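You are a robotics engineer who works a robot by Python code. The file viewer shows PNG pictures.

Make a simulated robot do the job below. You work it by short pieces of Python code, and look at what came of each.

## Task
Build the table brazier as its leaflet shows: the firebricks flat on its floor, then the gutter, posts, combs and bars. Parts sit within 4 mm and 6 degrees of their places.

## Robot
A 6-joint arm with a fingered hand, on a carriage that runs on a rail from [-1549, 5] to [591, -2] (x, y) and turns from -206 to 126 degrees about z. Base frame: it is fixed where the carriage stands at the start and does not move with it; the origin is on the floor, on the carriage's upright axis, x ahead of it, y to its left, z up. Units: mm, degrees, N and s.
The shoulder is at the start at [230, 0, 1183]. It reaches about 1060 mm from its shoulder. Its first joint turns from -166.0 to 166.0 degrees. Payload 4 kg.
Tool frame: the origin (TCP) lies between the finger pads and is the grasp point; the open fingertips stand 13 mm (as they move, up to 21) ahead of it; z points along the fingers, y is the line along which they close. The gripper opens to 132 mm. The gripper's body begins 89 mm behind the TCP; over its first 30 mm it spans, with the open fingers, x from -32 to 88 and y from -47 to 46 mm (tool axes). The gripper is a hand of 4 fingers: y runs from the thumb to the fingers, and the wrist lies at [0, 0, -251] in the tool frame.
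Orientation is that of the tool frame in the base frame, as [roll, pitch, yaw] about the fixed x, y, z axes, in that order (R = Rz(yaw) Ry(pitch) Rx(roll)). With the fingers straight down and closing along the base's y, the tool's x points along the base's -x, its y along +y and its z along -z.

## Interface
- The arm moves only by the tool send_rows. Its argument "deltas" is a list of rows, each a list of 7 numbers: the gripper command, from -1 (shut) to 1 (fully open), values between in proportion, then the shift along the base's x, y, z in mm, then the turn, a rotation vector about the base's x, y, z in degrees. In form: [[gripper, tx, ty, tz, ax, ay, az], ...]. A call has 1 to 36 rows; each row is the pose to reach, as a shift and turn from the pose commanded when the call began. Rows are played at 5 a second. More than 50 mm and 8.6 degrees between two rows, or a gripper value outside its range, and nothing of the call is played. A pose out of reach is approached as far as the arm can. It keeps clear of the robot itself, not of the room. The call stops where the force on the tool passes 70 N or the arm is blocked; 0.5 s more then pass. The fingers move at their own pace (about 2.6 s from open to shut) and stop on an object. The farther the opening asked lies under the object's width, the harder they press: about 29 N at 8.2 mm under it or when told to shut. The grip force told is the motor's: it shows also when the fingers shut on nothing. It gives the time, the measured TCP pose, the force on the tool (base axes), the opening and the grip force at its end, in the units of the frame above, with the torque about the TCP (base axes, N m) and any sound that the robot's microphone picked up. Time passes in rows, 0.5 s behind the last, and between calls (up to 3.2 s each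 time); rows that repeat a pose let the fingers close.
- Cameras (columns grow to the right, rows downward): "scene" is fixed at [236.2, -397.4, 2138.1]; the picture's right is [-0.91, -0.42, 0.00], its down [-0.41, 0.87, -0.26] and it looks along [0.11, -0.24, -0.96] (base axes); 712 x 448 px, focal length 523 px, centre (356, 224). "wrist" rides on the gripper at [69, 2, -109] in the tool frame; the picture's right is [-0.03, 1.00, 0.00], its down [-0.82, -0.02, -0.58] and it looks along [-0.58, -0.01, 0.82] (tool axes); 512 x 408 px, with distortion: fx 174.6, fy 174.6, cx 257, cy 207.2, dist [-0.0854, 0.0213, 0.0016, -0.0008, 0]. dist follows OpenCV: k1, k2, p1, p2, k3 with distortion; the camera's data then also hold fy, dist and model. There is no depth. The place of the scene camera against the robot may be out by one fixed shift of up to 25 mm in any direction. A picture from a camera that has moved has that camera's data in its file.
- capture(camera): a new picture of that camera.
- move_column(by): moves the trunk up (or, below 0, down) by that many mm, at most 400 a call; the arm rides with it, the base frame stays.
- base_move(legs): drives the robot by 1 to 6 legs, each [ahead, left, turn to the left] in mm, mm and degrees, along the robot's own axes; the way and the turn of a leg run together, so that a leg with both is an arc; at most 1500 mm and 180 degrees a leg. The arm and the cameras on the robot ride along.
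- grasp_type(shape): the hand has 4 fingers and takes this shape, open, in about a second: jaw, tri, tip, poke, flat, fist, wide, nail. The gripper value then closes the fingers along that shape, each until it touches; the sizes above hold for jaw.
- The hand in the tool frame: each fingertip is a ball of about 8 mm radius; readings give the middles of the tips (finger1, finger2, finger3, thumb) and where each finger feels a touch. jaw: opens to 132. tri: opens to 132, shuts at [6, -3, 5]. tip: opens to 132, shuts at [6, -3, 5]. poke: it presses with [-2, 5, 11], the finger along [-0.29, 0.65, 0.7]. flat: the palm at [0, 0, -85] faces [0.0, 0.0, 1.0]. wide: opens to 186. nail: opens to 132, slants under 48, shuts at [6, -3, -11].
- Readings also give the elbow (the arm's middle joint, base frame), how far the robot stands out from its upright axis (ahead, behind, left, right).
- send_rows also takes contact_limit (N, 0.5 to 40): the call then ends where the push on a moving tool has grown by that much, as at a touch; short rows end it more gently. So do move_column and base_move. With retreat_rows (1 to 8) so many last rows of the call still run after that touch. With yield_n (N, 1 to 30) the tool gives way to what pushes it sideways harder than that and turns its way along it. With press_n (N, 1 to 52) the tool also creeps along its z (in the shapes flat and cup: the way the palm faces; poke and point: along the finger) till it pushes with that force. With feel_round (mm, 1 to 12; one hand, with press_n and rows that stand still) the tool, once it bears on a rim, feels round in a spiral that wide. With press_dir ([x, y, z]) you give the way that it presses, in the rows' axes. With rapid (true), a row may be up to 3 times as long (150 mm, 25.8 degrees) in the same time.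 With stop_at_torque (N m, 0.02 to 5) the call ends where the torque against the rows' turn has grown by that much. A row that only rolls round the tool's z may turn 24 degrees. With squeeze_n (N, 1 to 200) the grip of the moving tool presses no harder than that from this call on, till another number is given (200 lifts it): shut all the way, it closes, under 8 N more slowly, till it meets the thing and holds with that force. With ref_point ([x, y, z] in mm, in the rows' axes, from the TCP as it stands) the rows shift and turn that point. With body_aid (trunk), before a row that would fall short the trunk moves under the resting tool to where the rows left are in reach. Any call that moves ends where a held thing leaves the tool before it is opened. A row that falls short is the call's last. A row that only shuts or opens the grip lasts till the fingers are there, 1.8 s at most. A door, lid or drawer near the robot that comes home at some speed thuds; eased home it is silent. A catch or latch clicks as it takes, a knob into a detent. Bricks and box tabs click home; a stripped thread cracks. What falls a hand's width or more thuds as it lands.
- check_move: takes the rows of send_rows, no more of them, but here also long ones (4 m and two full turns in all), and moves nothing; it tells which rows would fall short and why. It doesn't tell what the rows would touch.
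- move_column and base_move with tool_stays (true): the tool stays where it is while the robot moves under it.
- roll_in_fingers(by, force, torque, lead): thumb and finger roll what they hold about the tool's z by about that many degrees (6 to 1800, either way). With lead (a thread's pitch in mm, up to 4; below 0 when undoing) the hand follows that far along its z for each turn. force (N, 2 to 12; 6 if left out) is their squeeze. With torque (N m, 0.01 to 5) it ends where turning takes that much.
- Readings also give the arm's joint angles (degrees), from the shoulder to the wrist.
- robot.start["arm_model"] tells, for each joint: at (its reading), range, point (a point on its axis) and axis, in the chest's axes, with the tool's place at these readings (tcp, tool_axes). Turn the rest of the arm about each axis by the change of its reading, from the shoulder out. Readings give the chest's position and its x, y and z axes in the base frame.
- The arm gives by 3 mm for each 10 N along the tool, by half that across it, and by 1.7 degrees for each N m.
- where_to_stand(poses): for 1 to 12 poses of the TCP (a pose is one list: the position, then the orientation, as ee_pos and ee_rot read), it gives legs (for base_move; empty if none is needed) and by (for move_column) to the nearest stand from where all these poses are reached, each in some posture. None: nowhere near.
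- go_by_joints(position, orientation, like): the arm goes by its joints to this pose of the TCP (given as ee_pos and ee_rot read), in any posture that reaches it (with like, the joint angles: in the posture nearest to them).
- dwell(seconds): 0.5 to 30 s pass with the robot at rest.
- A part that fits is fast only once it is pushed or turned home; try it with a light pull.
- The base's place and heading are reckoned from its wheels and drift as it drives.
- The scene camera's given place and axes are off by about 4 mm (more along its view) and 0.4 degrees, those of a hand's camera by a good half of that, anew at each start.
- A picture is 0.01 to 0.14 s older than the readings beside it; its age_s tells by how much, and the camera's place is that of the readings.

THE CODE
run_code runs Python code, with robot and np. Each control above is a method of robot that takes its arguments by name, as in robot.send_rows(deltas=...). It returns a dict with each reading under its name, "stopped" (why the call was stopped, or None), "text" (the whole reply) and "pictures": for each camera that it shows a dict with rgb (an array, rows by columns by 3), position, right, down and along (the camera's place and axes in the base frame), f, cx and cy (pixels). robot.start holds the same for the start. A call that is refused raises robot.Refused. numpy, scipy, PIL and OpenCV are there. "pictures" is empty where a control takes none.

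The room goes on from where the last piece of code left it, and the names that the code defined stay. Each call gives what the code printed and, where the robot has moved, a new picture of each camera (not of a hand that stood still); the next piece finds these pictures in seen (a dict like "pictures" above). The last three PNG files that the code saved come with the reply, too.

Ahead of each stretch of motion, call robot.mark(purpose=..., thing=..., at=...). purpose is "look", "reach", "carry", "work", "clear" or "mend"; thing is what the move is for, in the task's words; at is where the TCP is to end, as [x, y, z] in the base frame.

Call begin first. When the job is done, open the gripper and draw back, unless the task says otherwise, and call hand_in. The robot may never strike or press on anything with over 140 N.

Request:
begin()

```text
The code runs in /workdir/runs/start0.
time: 0.0
ee_pos: [674.7, -137.3, 1131.4]
ee_rot: [180.0, 0.0, 179.9]
wrist_force: [-0.4, 0.7, -0.1]
wrist_torque: [0.01, 0.02, 0.03]
finger_gap: 132.0
grip_force: 0.1
shape: jaw
fingertips: [[18.0, 73.4, 4.3], [-18.3, 74.1, 5.3], [-17.2, -74.4, 4.6], [17.5, -75.1, 4.3]]
joint angles: [16.9, 14.4, 0.0, 113.8, 0.0, 51.8, -106.9]
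elbow: [369.9, -43.3, 1581.9]
trunk travel left (down, up): [-498.0, 130.0]
robot x, y, heading: [1.6, -1.3, -0.1]
stands out: [821.0, 1780.0, 238.0, 238.0]
chest position: [230.8, -0.1, 1183.3]
chest axes: [[1.0, 0.0, 0.0], [0.0, 1.0, 0.0], [0.0, 0.0, 1.0]]
at 0 s; pictures: scene, wrist
```

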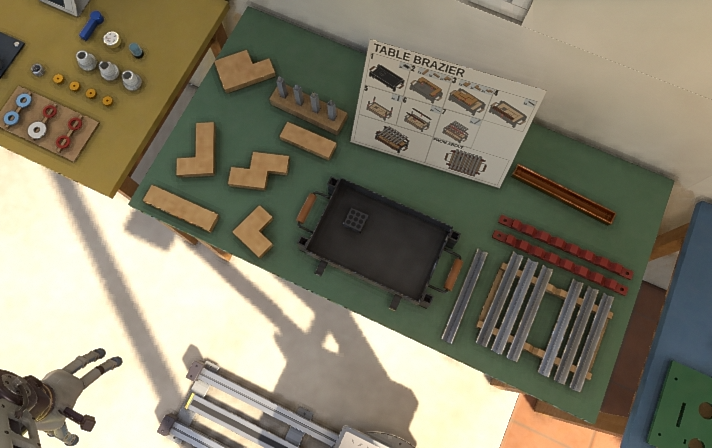

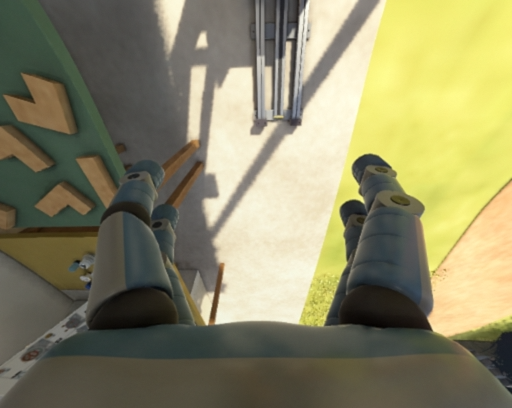

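```python
import cv2, pickle
from PIL import Image
print(robot.start.keys())
for k,v in robot.start.items():
    if k!='pictures': print(k,v)
for c,p in robot.start['pictures'].items():
    print(c,{k:v for k,v in p.items() if k!='rgb'}, p['rgb'].shape)
S0=robot.start['pictures']['scene']
def crop(im,x0,y0,x1,y1,s,name):
    c=im[y0:y1,x0:x1]
    c=cv2.resize(c,None,fx=s,fy=s,interpolation=cv2.INTER_CUBIC)
    Image.fromarray(c).save(name)
crop(S0['rgb'],340,30,560,200,6,'a.png')
crop(S0['rgb'],130,30,370,270,5,'b.png')
crop(S0['rgb'],280,150,660,410,4,'c.png')
```

```text
dict_keys(['stopped', 'text', 'time', 'ee_pos', 'ee_rot', 'wrist_force', 'wrist_torque', 'finger_gap', 'grip_force', 'shape', 'fingertips', 'joint angles', 'elbow', 'trunk travel left (down, up)', 'robot x, y, heading', 'stands out', 'chest position', 'chest axes', 'pictures', 'arm_model'])
stopped None
text time: 0.0
ee_pos: [674.7, -137.3, 1131.4]
ee_rot: [180.0, 0.0, 179.9]
wrist_force: [-0.4, 0.7, -0.1]
wrist_torque: [0.01, 0.02, 0.03]
finger_gap: 132.0
grip_force: 0.1
shape: jaw
fingertips: [[18.0, 73.4, 4.3], [-18.3, 74.1, 5.3], [-17.2, -74.4, 4.6], [17.5, -75.1, 4.3]]
joint angles: [16.9, 14.4, 0.0, 113.8, 0.0, 51.8, -106.9]
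elbow: [369.9, -43.3, 1581.9]
trunk travel left (down, up): [-498.0, 130.0]
robot x, y, heading: [1.6, -1.3, -0.1]
stands out: [821.0, 1780.0, 238.0, 238.0]
chest position: [230.8, -0.1, 1183.3]
chest axes: [[1.0, 0.0, 0.0], [0.0, 1.0, 0.0], [0.0, 0.0, 1.0]]
time 0.0
ee_pos [674.7, -137.3, 1131.4]
ee_rot [180.0, 0.0, 179.9]
wrist_force [-0.4, 0.7, -0.1]
wrist_torque [0.01, 0.02, 0.03]
finger_gap 132.0
grip_force 0.1
shape jaw
fingertips [[18.0, 73.4, 4.3], [-18.3, 74.1, 5.3], [-17.2, -74.4, 4.6], [17.5, -75.1, 4.3]]
joint angles [16.9, 14.4, 0.0, 113.8, 0.0, 51.8, -106.9]
elbow [369.9, -43.3, 1581.9]
trunk travel left (down, up) [-498.0, 130.0]
robot x, y, heading [1.6, -1.3, -0.1]
stands out [821.0, 1780.0, 238.0, 238.0]
chest position [230.8, -0.1, 1183.3]
chest axes [[1.0, 0.0, 0.0], [0.0, 1.0, 0.0], [0.0, 0.0, 1.0]]
arm_model {'at': [16.91, 14.39, 0.0, 113.77, -0.01, 51.84, -106.91], 'range': [[-164.0, 164.0], [-84.0, 118.0], [0.0, 0.0], [2.0, 147.0], [-164.0, 164.0], [-115.0, 115.0], [-172.0, 172.0]], 'point': [[0.0, 0.0, -162.5], [0.0, 0.0, 0.0], [30.2, -9.2, 123.2], [137.9, -41.9, 400.8], [252.1, -76.6, 357.9], [444.5, -135.1, 199.9], [444.5, -135.1, 129.9]], 'axis': [[0.0, 0.0, -1.0], [0.2908, 0.9568, 0.0], [0.0, 0.0, 0.0], [0.2908, 0.9568, 0.0], [0.7523, -0.2287, -0.6178], [0.2907, 0.9568, -0.0001], [0.0, -0.0001, -1.0]], 'slides': [False, False, False, False, False, False, False], 'tcp': [444.5, -135.1, -51.4], 'tool_axes': [[-1.0, -0.0001, 0.0], [-0.0001, 1.0, -0.0001], [0.0, -0.0001, -1.0]]}
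scene {'position': array([ 236.2, -397.4, 2138.1]), 'right': array([-0.9068, -0.4216,  0.    ]), 'down': array([-0.4067,  0.8748, -0.2634]), 'along': array([ 0.111 , -0.2388, -0.9647]), 'f': 522.9, 'cx': 356.0, 'cy': 224.0, 'age_s': 0.115} (448, 712, 3)
wrist {'position': array([ 605. , -134.2, 1240.2]), 'right': array([ 2.440e-02,  9.997e-01, -8.000e-04]), 'down': array([ 0.8159, -0.0195,  0.5779]), 'along': array([ 0.5777, -0.0147, -0.8161]), 'f': 174.6, 'cx': 257.0, 'cy': 207.2, 'fy': 174.6, 'dist': array([-0.0854,  0.0213,  0.0016, -0.0008,  0.    ]), 'model': 'radial', 'age_s': 0.02} (408, 512, 3)
at 0 s; pictures: a.png, b.png, c.png
```

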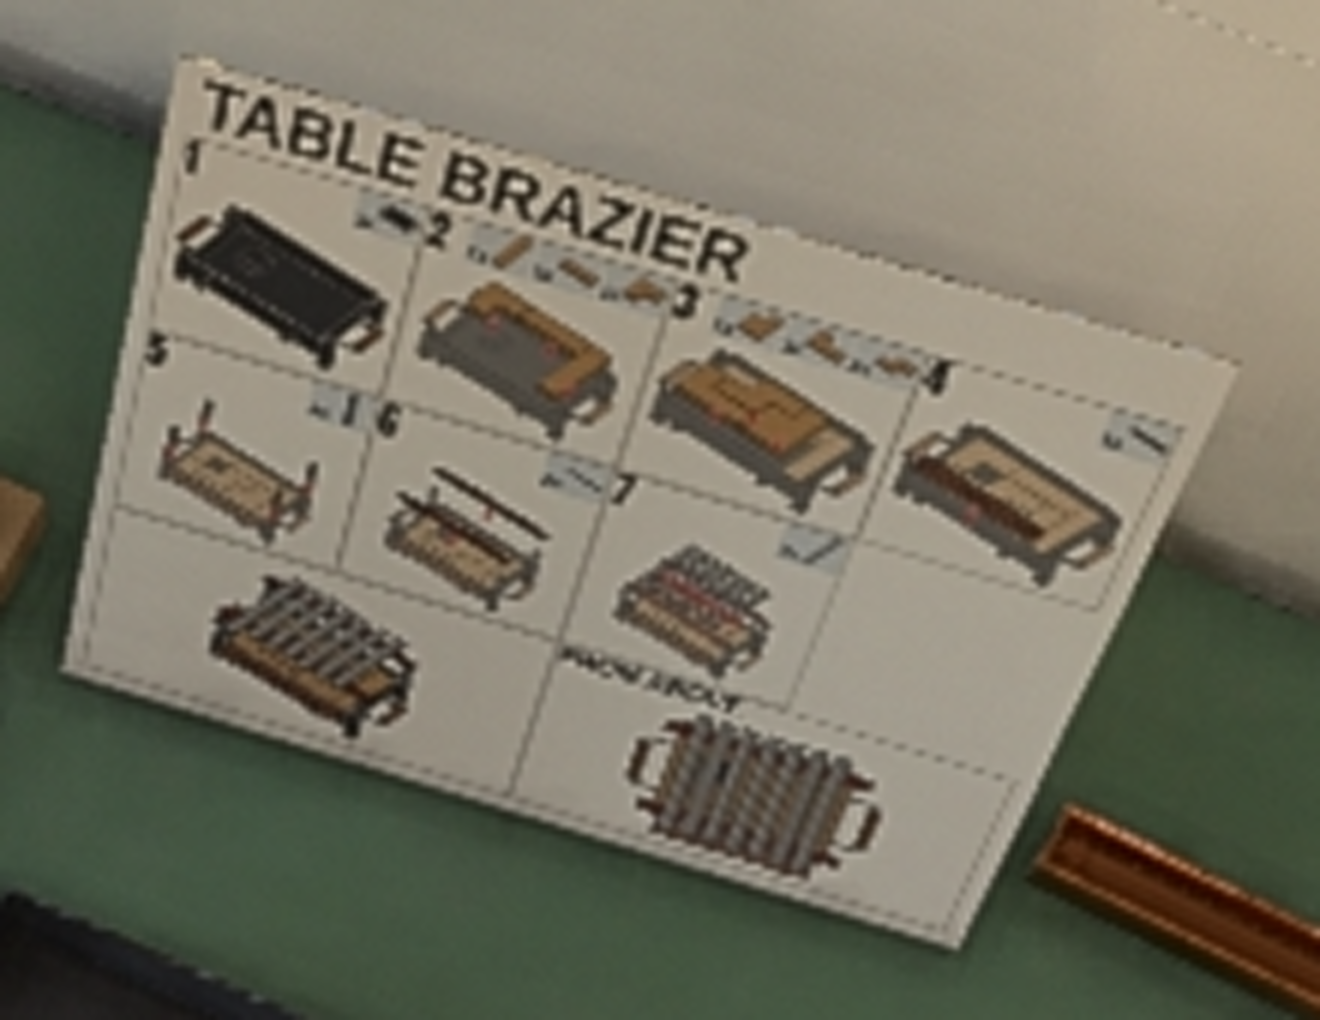

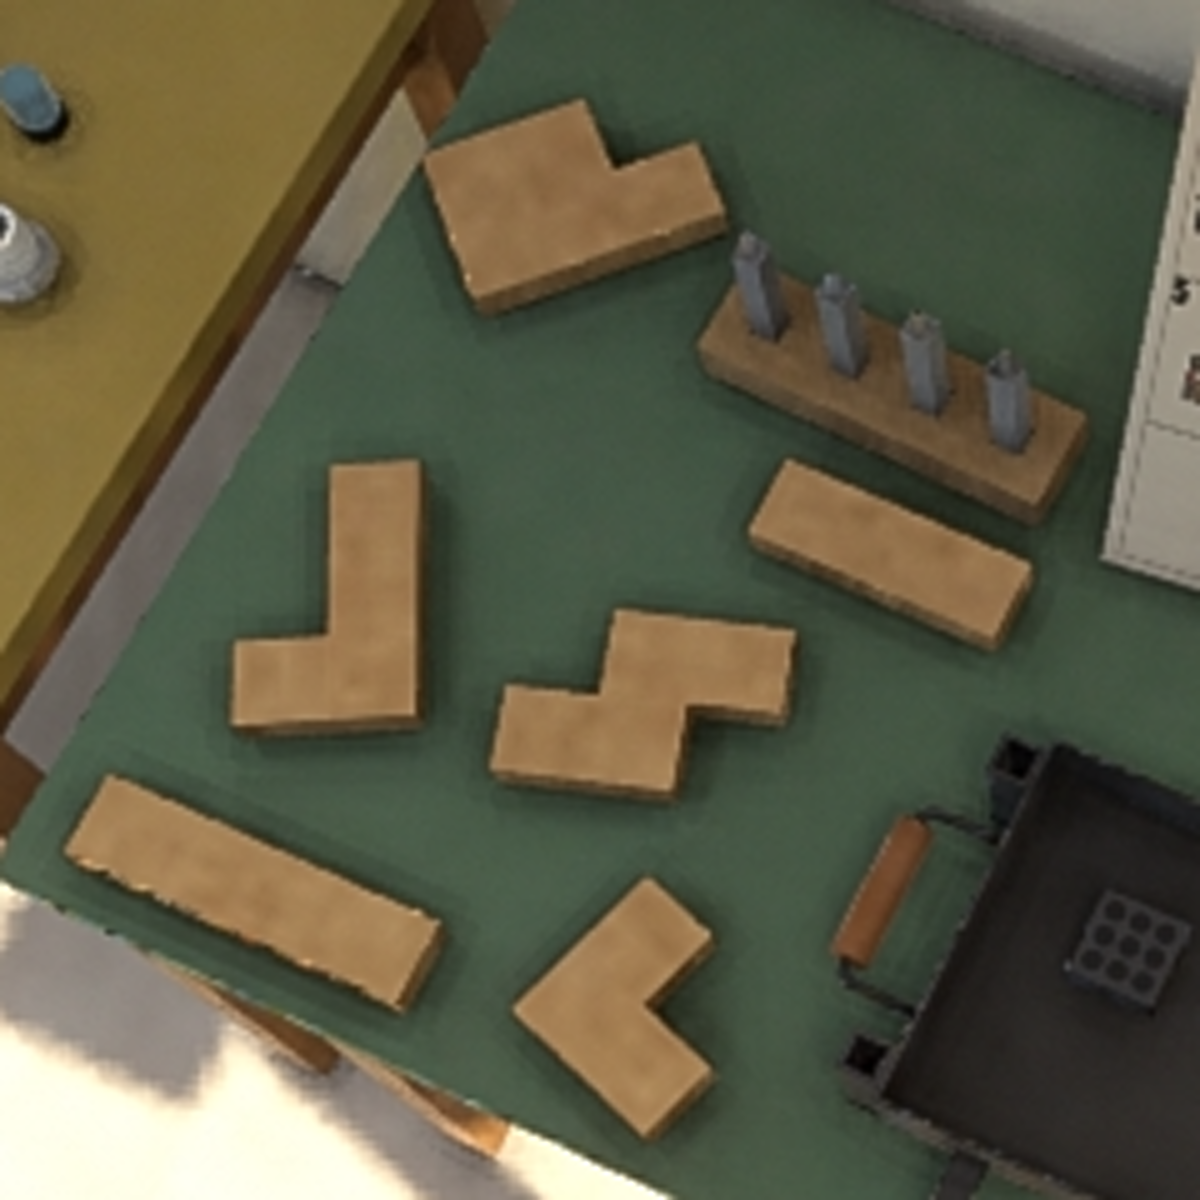

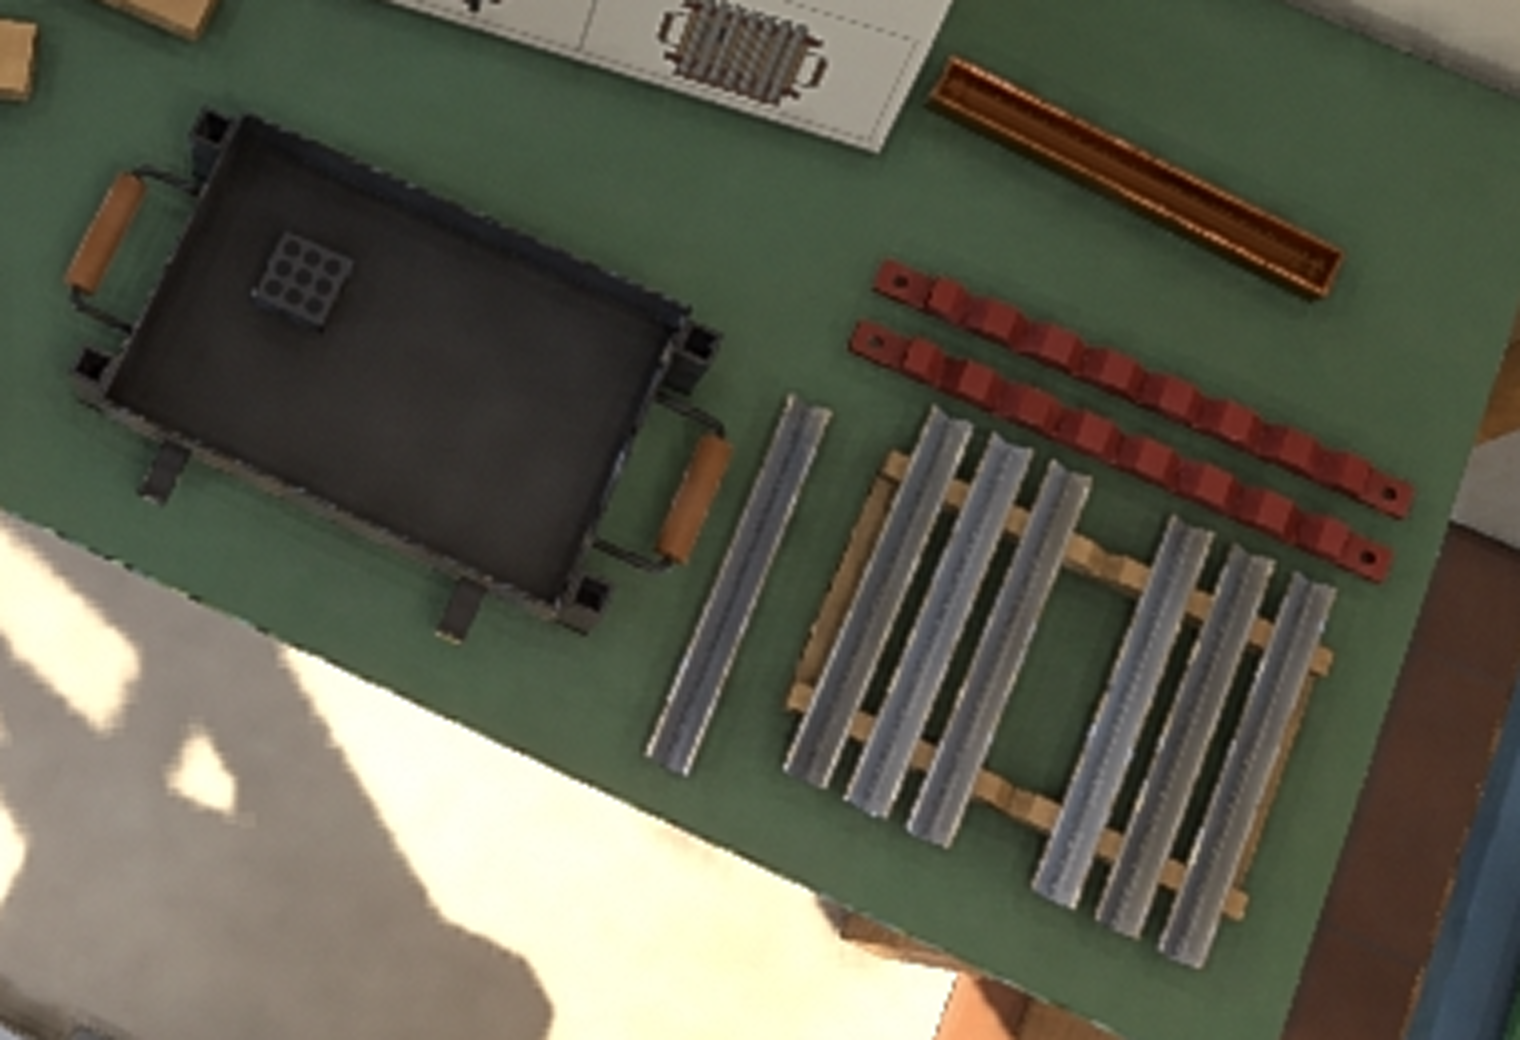

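```python
def avg(cam,n=12):
    ps=[robot.capture(camera=cam)['pictures'][cam] for i in range(n)]
    p=dict(ps[-1]); p['rgb']=np.mean([q['rgb'].astype(np.float32) for q in ps],0)
    return p,ps
S,ps=avg('scene',16)
print(np.std([q['rgb'].astype(float) for q in ps],0).mean())
W0,_=avg('wrist',8)
def proj(p,X):
    X=np.asarray(X,float); d=X-p['position']
    x=d@p['right']; y=d@p['down']; z=d@p['along']
    x=x/z;y=y/z
    if 'dist' in p:
        k1,k2,p1,p2,k3=p['dist']; r2=x*x+y*y
        f=1+k1*r2+k2*r2*r2+k3*r2**3
        x,y=x*f+2*p1*x*y+p2*(r2+2*x*x), y*f+p1*(r2+2*y*y)+2*p2*x*y
    return np.stack([p['cx']+p['f']*x,p['cy']+p.get('fy',p['f'])*y],-1)
def ray(p,uv):
    uv=np.asarray(uv,float)
    x0=(uv[...,0]-p['cx'])/p['f']; y0=(uv[...,1]-p['cy'])/p.get('fy',p['f'])
    x,y=x0.copy(),y0.copy()
    if 'dist' in p:
        k1,k2,p1,p2,k3=p['dist']
        for i in range(40):
            r2=x*x+y*y; f=1+k1*r2+k2*r2*r2+k3*r2**3
            x,y=(x0-(2*p1*x*y+p2*(r2+2*x*x)))/f,(y0-(p1*(r2+2*y*y)+2*p2*x*y))/f
    d=x[...,None]*p['right']+y[...,None]*p['down']+p['along']
    return d/np.linalg.norm(d,axis=-1,keepdims=True)
def back(p,uv,z):
    d=ray(p,uv); t=(z-p['position'][2])/d[...,2]
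    return p['position']+d*t[...,None]
def tri(obs):
    A=np.zeros((3,3));b=np.zeros(3)
    for p,uv in obs:
        d=ray(p,uv);M=np.eye(3)-np.outer(d,d);A+=M;b+=M@p['position']
    X=np.linalg.solve(A,b)
    return X,[np.round(proj(p,X)-uv,1) for p,uv in obs]
def u8(a): return np.clip(a,0,255).astype(np.uint8)
def crop(im,x0,y0,x1,y1,s,name,gam=1):
    c=im[y0:y1,x0:x1].astype(np.float32)
    c=cv2.resize(c,None,fx=s,fy=s,interpolation=cv2.INTER_CUBIC)
    c=255*(np.clip(c,0,255)/255)**gam
    Image.fromarray(u8(c)).save(name)
src=np.float32([[340+183/6,30+57/6],[340+1240/6,30+363/6],[340+960/6,30+948/6],[340+62/6,30+667/6]])-0.5
H=cv2.getPerspectiveTransform(src,np.float32([[0,0],[1500,0],[1500,1100],[0,1100]]))
L=cv2.warpPerspective(S['rgb'],H,(1500,1100),flags=cv2.INTER_LANCZOS4)
Image.fromarray(u8(L*1.3)).save('a.png')
crop(W0['rgb'],0,50,150,260,6,'b.png')
```

```text
0.7410621430684242
at 0 s; pictures: a.png, b.png
```

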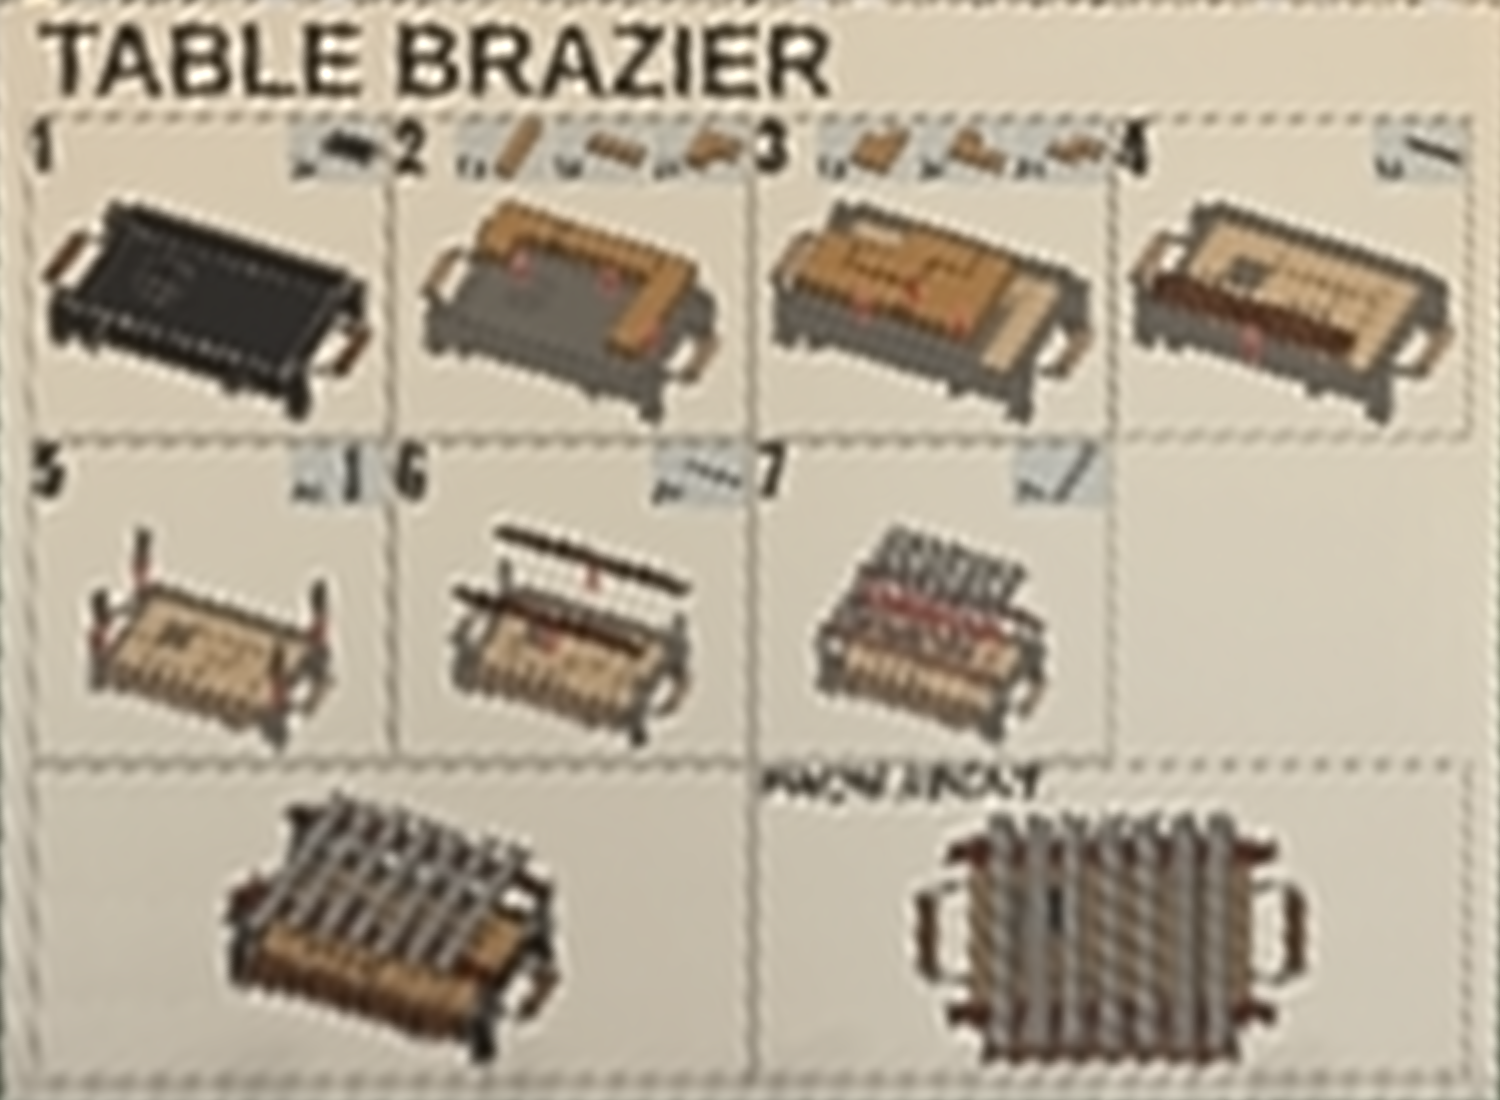

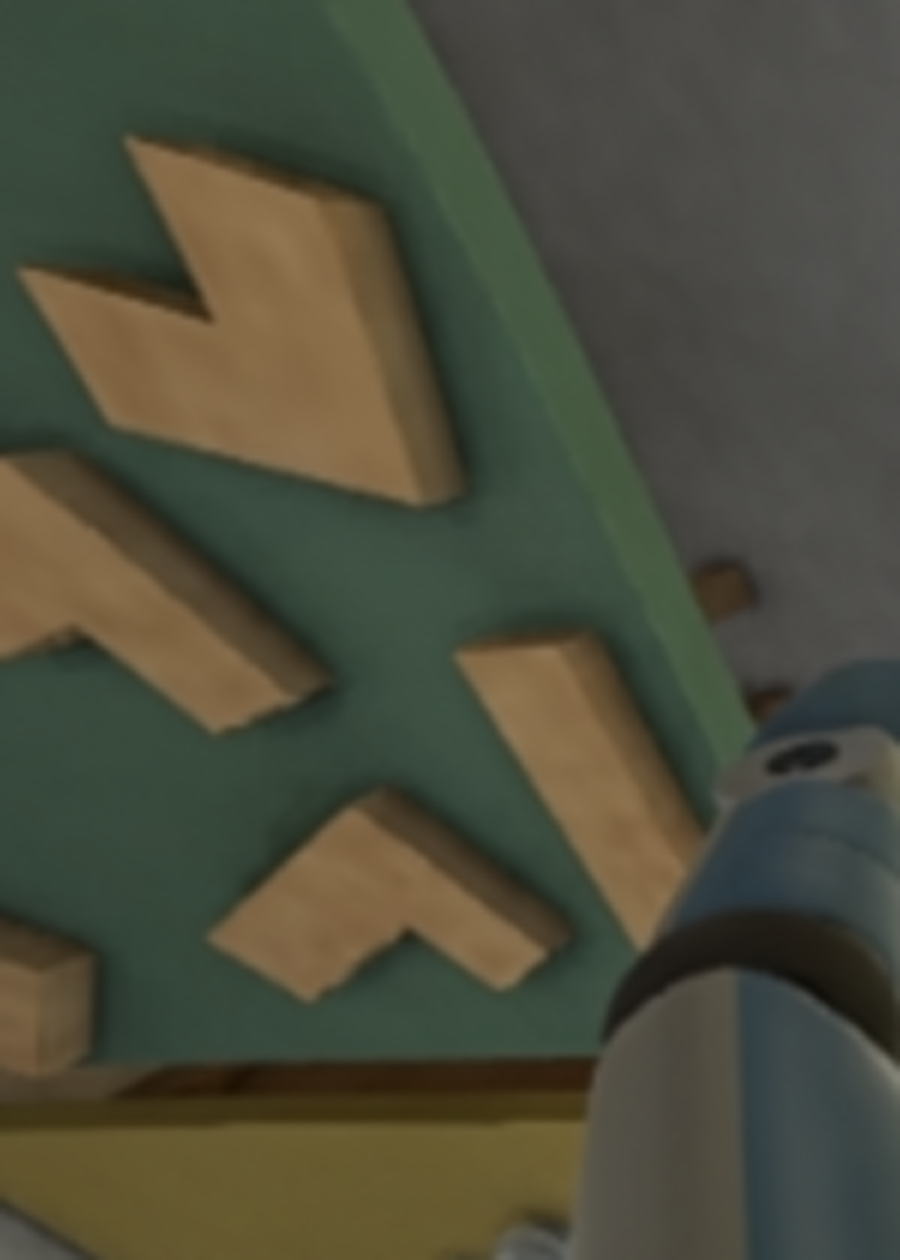

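```python
def cs(u,v,x0,y0,s): return np.array([x0+(u+0.5)/s-0.5,y0+(v+0.5)/s-0.5])
prs=[((514,1008),(422,505)),((648,1135),(315,205)),((712,1072),(127,135)),((648,1003),(212,320)),((713,932),(20,270)),((648,877),(110,425)),
 ((441,922),(455,655)),((403,1003),(560,650)),((330,466),(207,937)),((233,640),(500,992)),((232,725),(548,955)),((418,712),(362,812))]
for a,b in prs:
    print(tri([(S,cs(*a,130,30,5)),(W0,cs(*b,0,50,6))]))
```

```text
(array([ 667.5879331 , -568.47245847,  837.93014384]), [array([-0.6, -0.4]), array([-0.1, -0.9])])
(array([ 574.77829861, -539.1053856 ,  838.59796873]), [array([-0.8, -0.8]), array([-0.2, -1.7])])
(array([ 559.44326421, -581.51950192,  839.05828897]), [array([-0.5, -0.5]), array([-0.3, -1.3])])
(array([ 606.26705394, -599.9727637 ,  838.15997691]), [array([-0.6, -0.5]), array([-0.2, -1.1])])
(array([ 593.57477221, -647.88304431,  838.01420957]), [array([-0.6, -0.5]), array([-0.4, -1.2])])
(array([ 637.29201796, -659.45848414,  840.81718099]), [array([-0.7, -0.5]), array([-0.3, -1.1])])
(array([ 725.1045597 , -592.99982516,  837.86359777]), [array([-1. , -0.6]), array([-0.2, -1.3])])
(array([ 724.53501594, -547.162907  ,  835.14027986]), [array([-1.6, -0.9]), array([-0.3, -1.9])])
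(array([ 868.13415239, -784.69834047,  866.17390523]), [array([6.2, 3.1]), array([1.9, 5.8])])
(array([ 900.31210909, -682.75146772,  840.22674031]), [array([-1. , -0.3]), array([-0.3, -0.8])])
(array([ 876.910245  , -640.54823087,  840.57769712]), [array([-1.2, -0.4]), array([-0.4, -1. ])])
(array([ 795.20305349, -690.00948025,  835.32191431]), [array([-1.6, -0.8]), array([-0.5, -1.6])])
at 0 s; pictures: none, as the robot has not moved
```

```python
def ortho(p,z,x0,x1,y0,y1,s,name=None,grid=50,gam=1,gain=1):
    # picture right = -x, down = +y (as seen from the robot)
    xs=np.arange(x1,x0,-1/s); ys=np.arange(y0,y1,1/s)
    X,Y=np.meshgrid(xs,ys); P=np.stack([X,Y,np.full_like(X,z)],-1)
    uv=proj(p,P).astype(np.float32)
    d=P-p['position']; zz=d@p['along']; bad=(zz<=1)|(np.linalg.norm(d,axis=-1)/np.maximum(zz,1e-3)>2.6)
    uv[bad]=-10
    im=cv2.remap(p['rgb'].astype(np.float32),uv[...,0],uv[...,1],cv2.INTER_CUBIC)
    raw=im.copy()
    im=u8(255*(np.clip(im*gain,0,255)/255)**gam).copy()
    if grid:
        ov=im.copy()
        for x in np.arange(np.ceil(x0/grid)*grid,x1,grid):
            u=int(round((x1-x)*s)); cv2.line(ov,(u,0),(u,im.shape[0]),(255,255,0),1); cv2.putText(im,str(int(x)),(u+2,12),0,0.42,(255,255,255),1); cv2.putText(ov,str(int(x)),(u+2,12),0,0.42,(255,255,255),1)
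        for y in np.arange(np.ceil(y0/grid)*grid,y1,grid):
            v=int(round((y-y0)*s)); cv2.line(ov,(0,v),(im.shape[1],v),(255,255,0),1); cv2.putText(im,str(int(y)),(2,v-2),0,0.42,(255,255,255),1); cv2.putText(ov,str(int(y)),(2,v-2),0,0.42,(255,255,255),1)
        im=cv2.addWeighted(im,0.72,ov,0.28,0)
    if name: Image.fromarray(im).save(name)
    return im,raw
_=ortho(S,838,-450,1000,-1200,-450,1.1,'a.png',100,0.8)
_=ortho(S,838,500,1000,-1150,-500,2,'b.png',50,0.8)
_=ortho(S,860,50,570,-820,-480,3,'c.png',50,0.55)
```

```text
at 0 s; pictures: a.png, b.png, c.png
```

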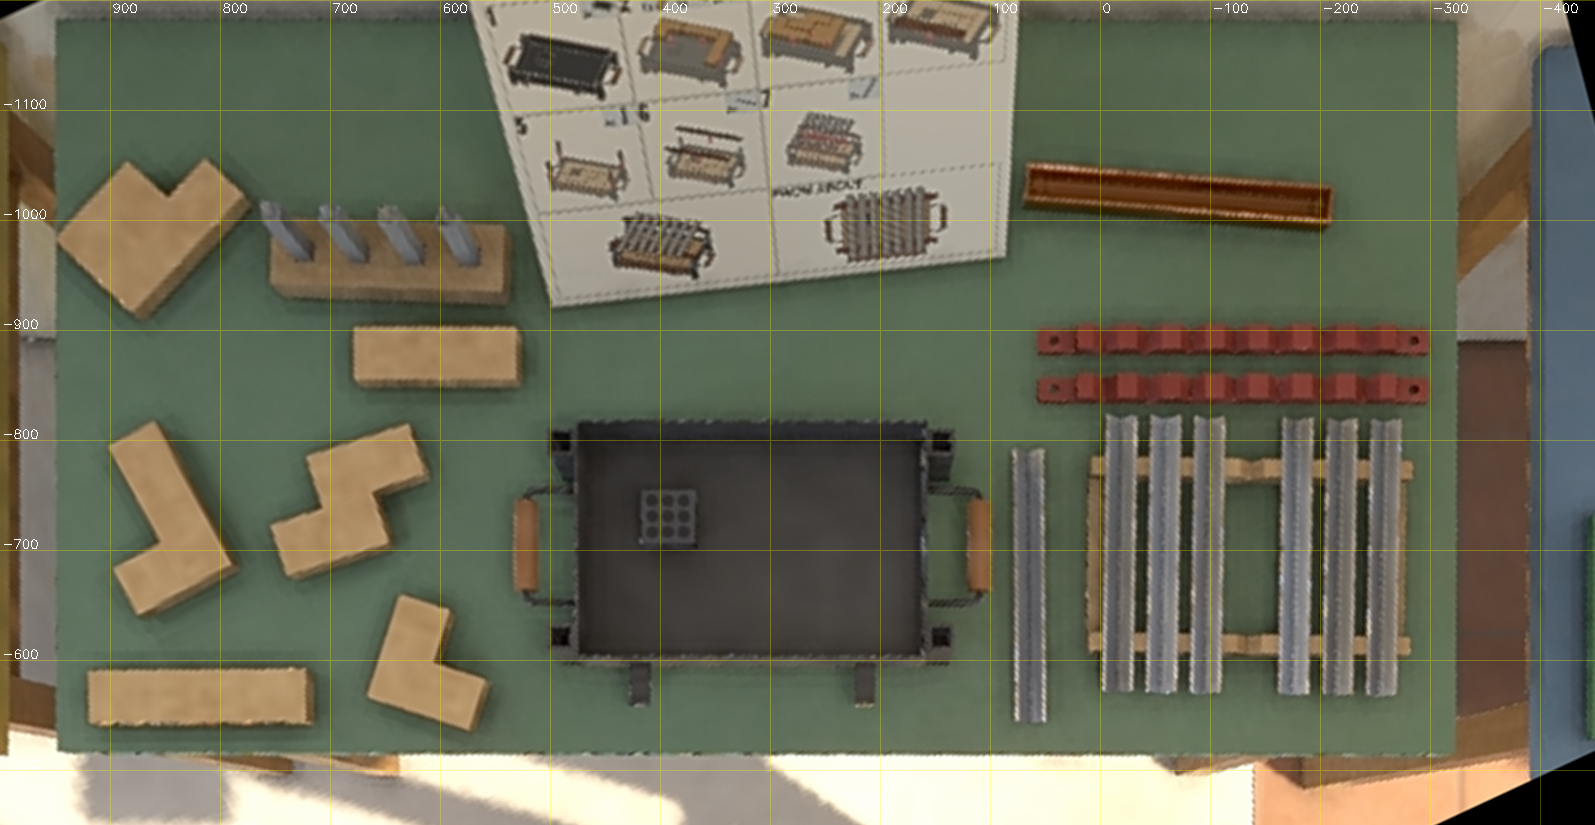

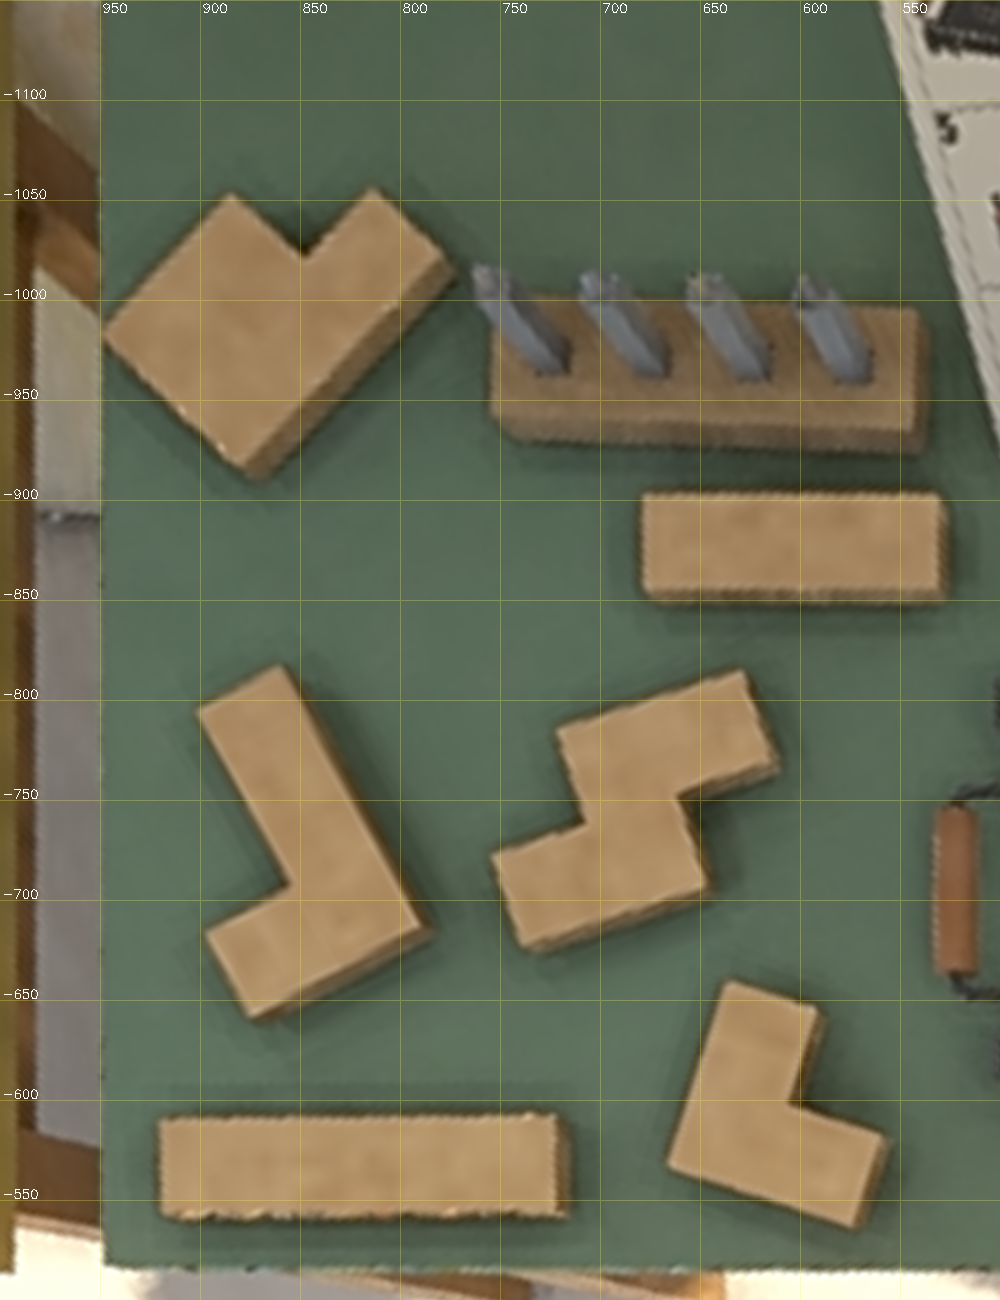

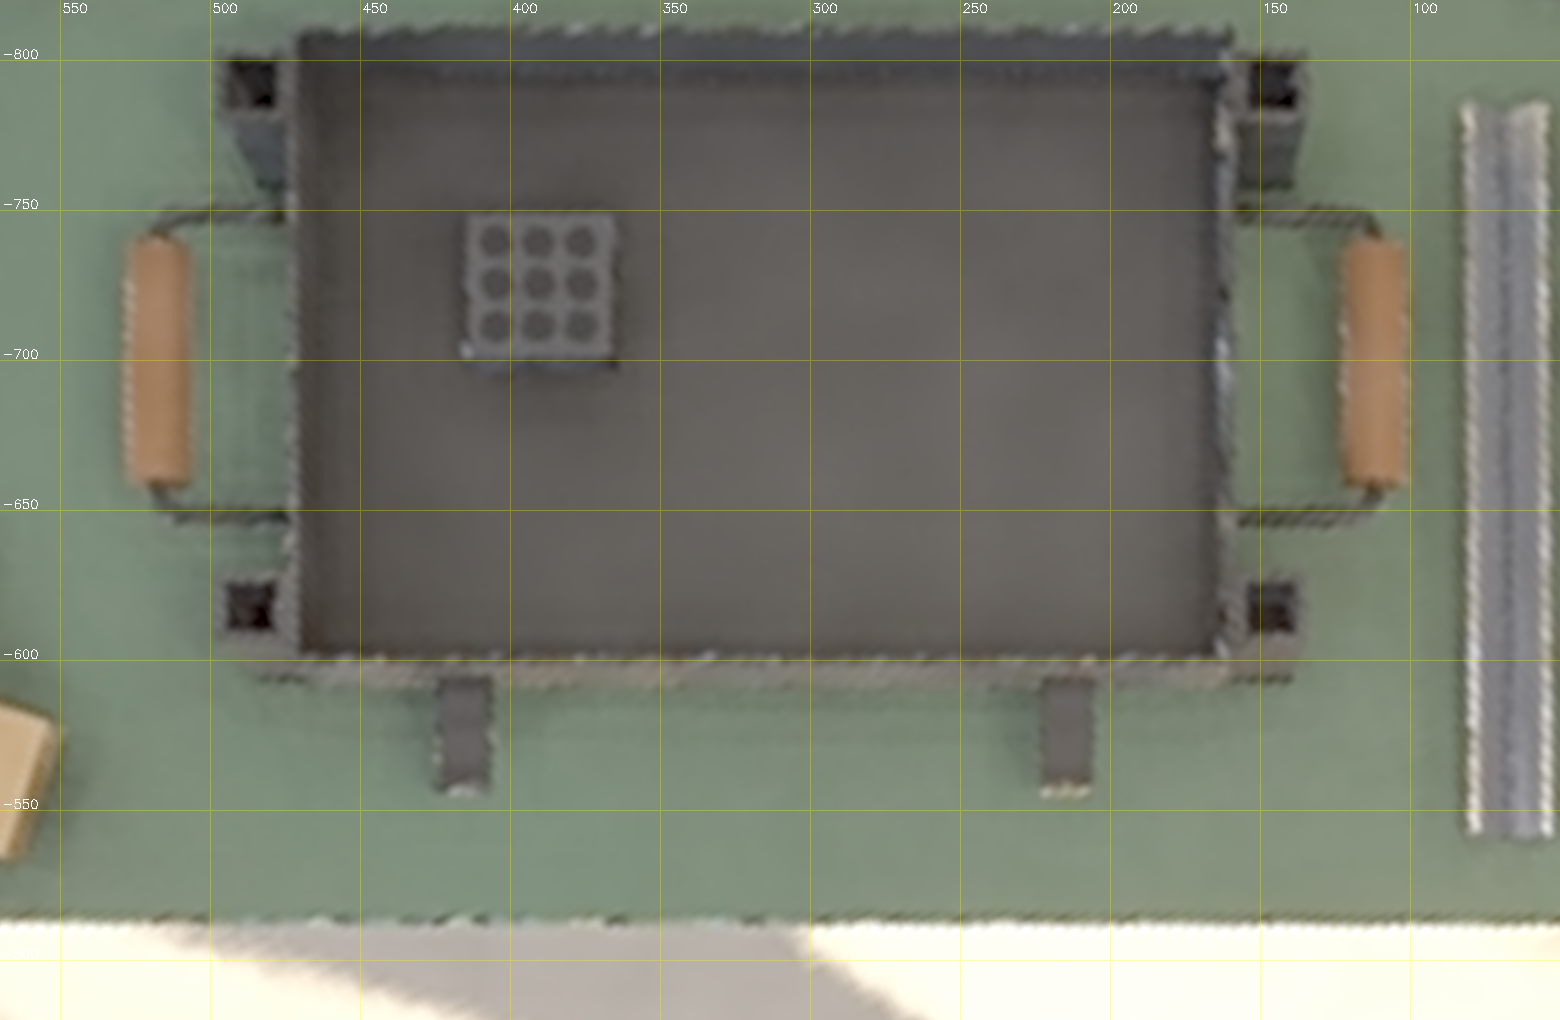

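```python
def ws(ps):
    r=robot.where_to_stand(poses=ps); print(r['text']); return r
ws([[870,-985,835,180,0,45]])
ws([[870,-985,835,180,0,45],[822,-567,835,180,0,180],[210,-700,880,180,0,90],[420,-620,880,180,0,90]])
ws([[822,-567,835,180,0,180],[210,-700,880,180,0,90],[420,-620,880,180,0,90],[850,-720,835,180,0,90],[600,-880,835,180,0,0]])
ws([[-70,-1020,835,180,0,0],[317,-570,880,180,0,0]])
ws([[725,-970,890,180,0,0],[146,-790,950,180,0,0]])
# reach of the arm from its model
am=robot.start['arm_model']
from scipy.spatial.transform import Rotation as Rot
def fk(q):
    T=np.eye(4)
    for i in range(7):
        a=np.array(am['axis'][i]); 
        if np.linalg.norm(a)<0.5: continue
        R=Rot.from_rotvec(a/np.linalg.norm(a)*np.radians(q[i]-am['at'][i])).as_matrix(); p=np.array(am['point'][i])
        M=np.eye(4);M[:3,:3]=R;M[:3,3]=p-R@p; T=T@M
    return T[:3,:3]@np.array(am['tcp'])+T[:3,3], T[:3,:3]@np.array(am['tool_axes']).T
for e in [2,5,10,15,20,25,30,40]:
    p,R=fk([0,60,0,e,0,0,0]); w=p-251.3*R[:,2]; print(e,np.linalg.norm(w))
```

```text
legs: [[594.0, -1.9, 0.0], [0.0, 0.0, -60.0]]
by: -200.0
legs: [[528.1, -1.7, 0.0], [0.0, 0.0, -60.0]]
by: -100.0
legs: [[303.1, -1.0, 0.0], [0.0, 0.0, -60.0]]
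by: -100.0
legs: [[0.0, 0.0, -90.0]]
by: -200.0
legs: [[303.1, -1.0, 0.0], [0.0, 0.0, -60.0]]
by: -200.0
2 801.415213910114
5 802.8723334300155
10 804.0820960388544
15 803.7666333797096
20 801.926552311446
25 798.5653928175509
30 793.689622053324
40 779.4346813556787
at 0 s; pictures: scene, wrist
```

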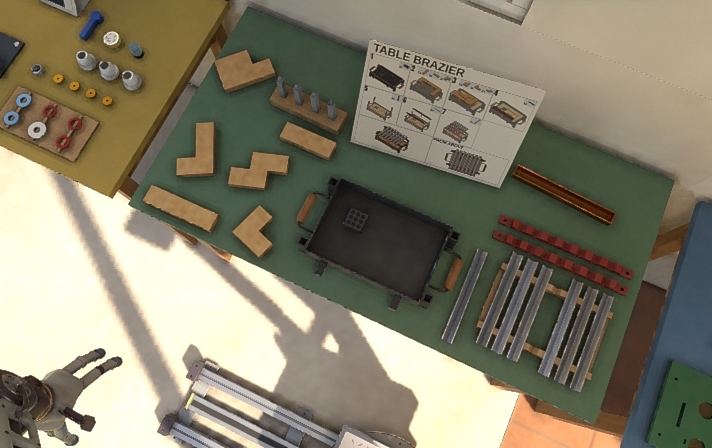

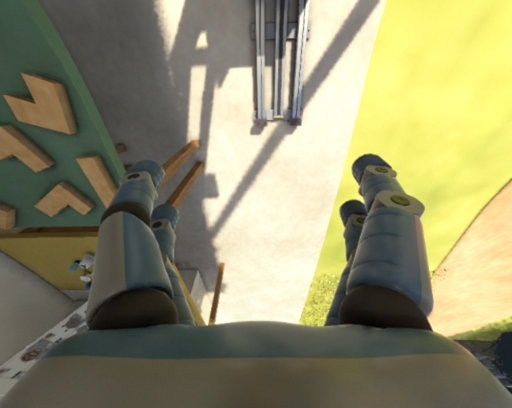

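```python
LOG=[]
def show(r):
    global last
    last=r; LOG.append({k:v for k,v in r.items() if k!='pictures'})
    t=r['text']
    keep=[l for l in t.split('\n') if not l.startswith(('chest','elbow','stands out','trunk','fingertips','shape'))]
    print(' | '.join(keep)); return r
PIC={}
def snap(name,n=4,scene=False):
    PIC[name]=avg('wrist',n)[0]
    if scene: PIC[name+'_s']=avg('scene',n)[0]
    return PIC[name]
robot.mark(purpose='reach',thing='long firebrick',at=[822,-567,835])
show(robot.move_column(by=-100)); print(last['chest position'])
show(robot.base_move(legs=[[0,0,-75]])); print(last['chest position'],last['stands out'])
snap('w1')
h=np.radians(last['robot x, y, heading'][2])
d=290
show(robot.base_move(legs=[[d*np.cos(h),-d*np.sin(h),0]]))
snap('w2',8,True)
crop(PIC['w1']['rgb'],0,0,512,408,3,'a.png',0.8)
crop(PIC['w2']['rgb'],0,0,512,408,3,'b.png',0.8)
```

```text
time: 1.8 | ee_pos: [674.2, -135.6, 1033.1] | ee_rot: [180.0, 0.0, 179.9] | wrist_force: [-0.3, 0.8, 0.4] | wrist_torque: [-0.01, -0.03, -0.01] | finger_gap: 132.0 | grip_force: 0.0 | joint angles: [19.1, 8.3, 0.0, 122.1, 0.0, 49.5, -109.1] | robot x, y, heading: [1.6, -1.3, -0.1]
[284.7, -1.2, 1084.0]
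time: 5.5 | ee_pos: [44.2, -686.3, 1031.6] | ee_rot: [-179.9, 0.0, 105.0] | wrist_force: [1.1, -0.1, -0.5] | wrist_torque: [0.0, -0.01, 0.0] | finger_gap: 132.0 | grip_force: 0.1 | joint angles: [19.1, 8.4, 0.0, 122.1, 0.0, 49.5, -109.1] | robot x, y, heading: [2.1, -1.7, -75.2]
[73.1, -274.9, 1083.0] [734.0, 592.0, 826.0, 1751.0]
time: 7.6 | ee_pos: [330.5, -687.2, 1032.2] | ee_rot: [-179.9, 0.0, 105.0] | wrist_force: [-0.1, -0.3, -0.4] | wrist_torque: [0.01, 0.01, 0.01] | finger_gap: 132.0 | grip_force: 0.0 | joint angles: [19.1, 8.4, 0.0, 122.1, 0.0, 49.5, -109.0] | robot x, y, heading: [286.3, -0.7, -75.0]
at 8 s; pictures: scene, wrist, a.png, b.png
```

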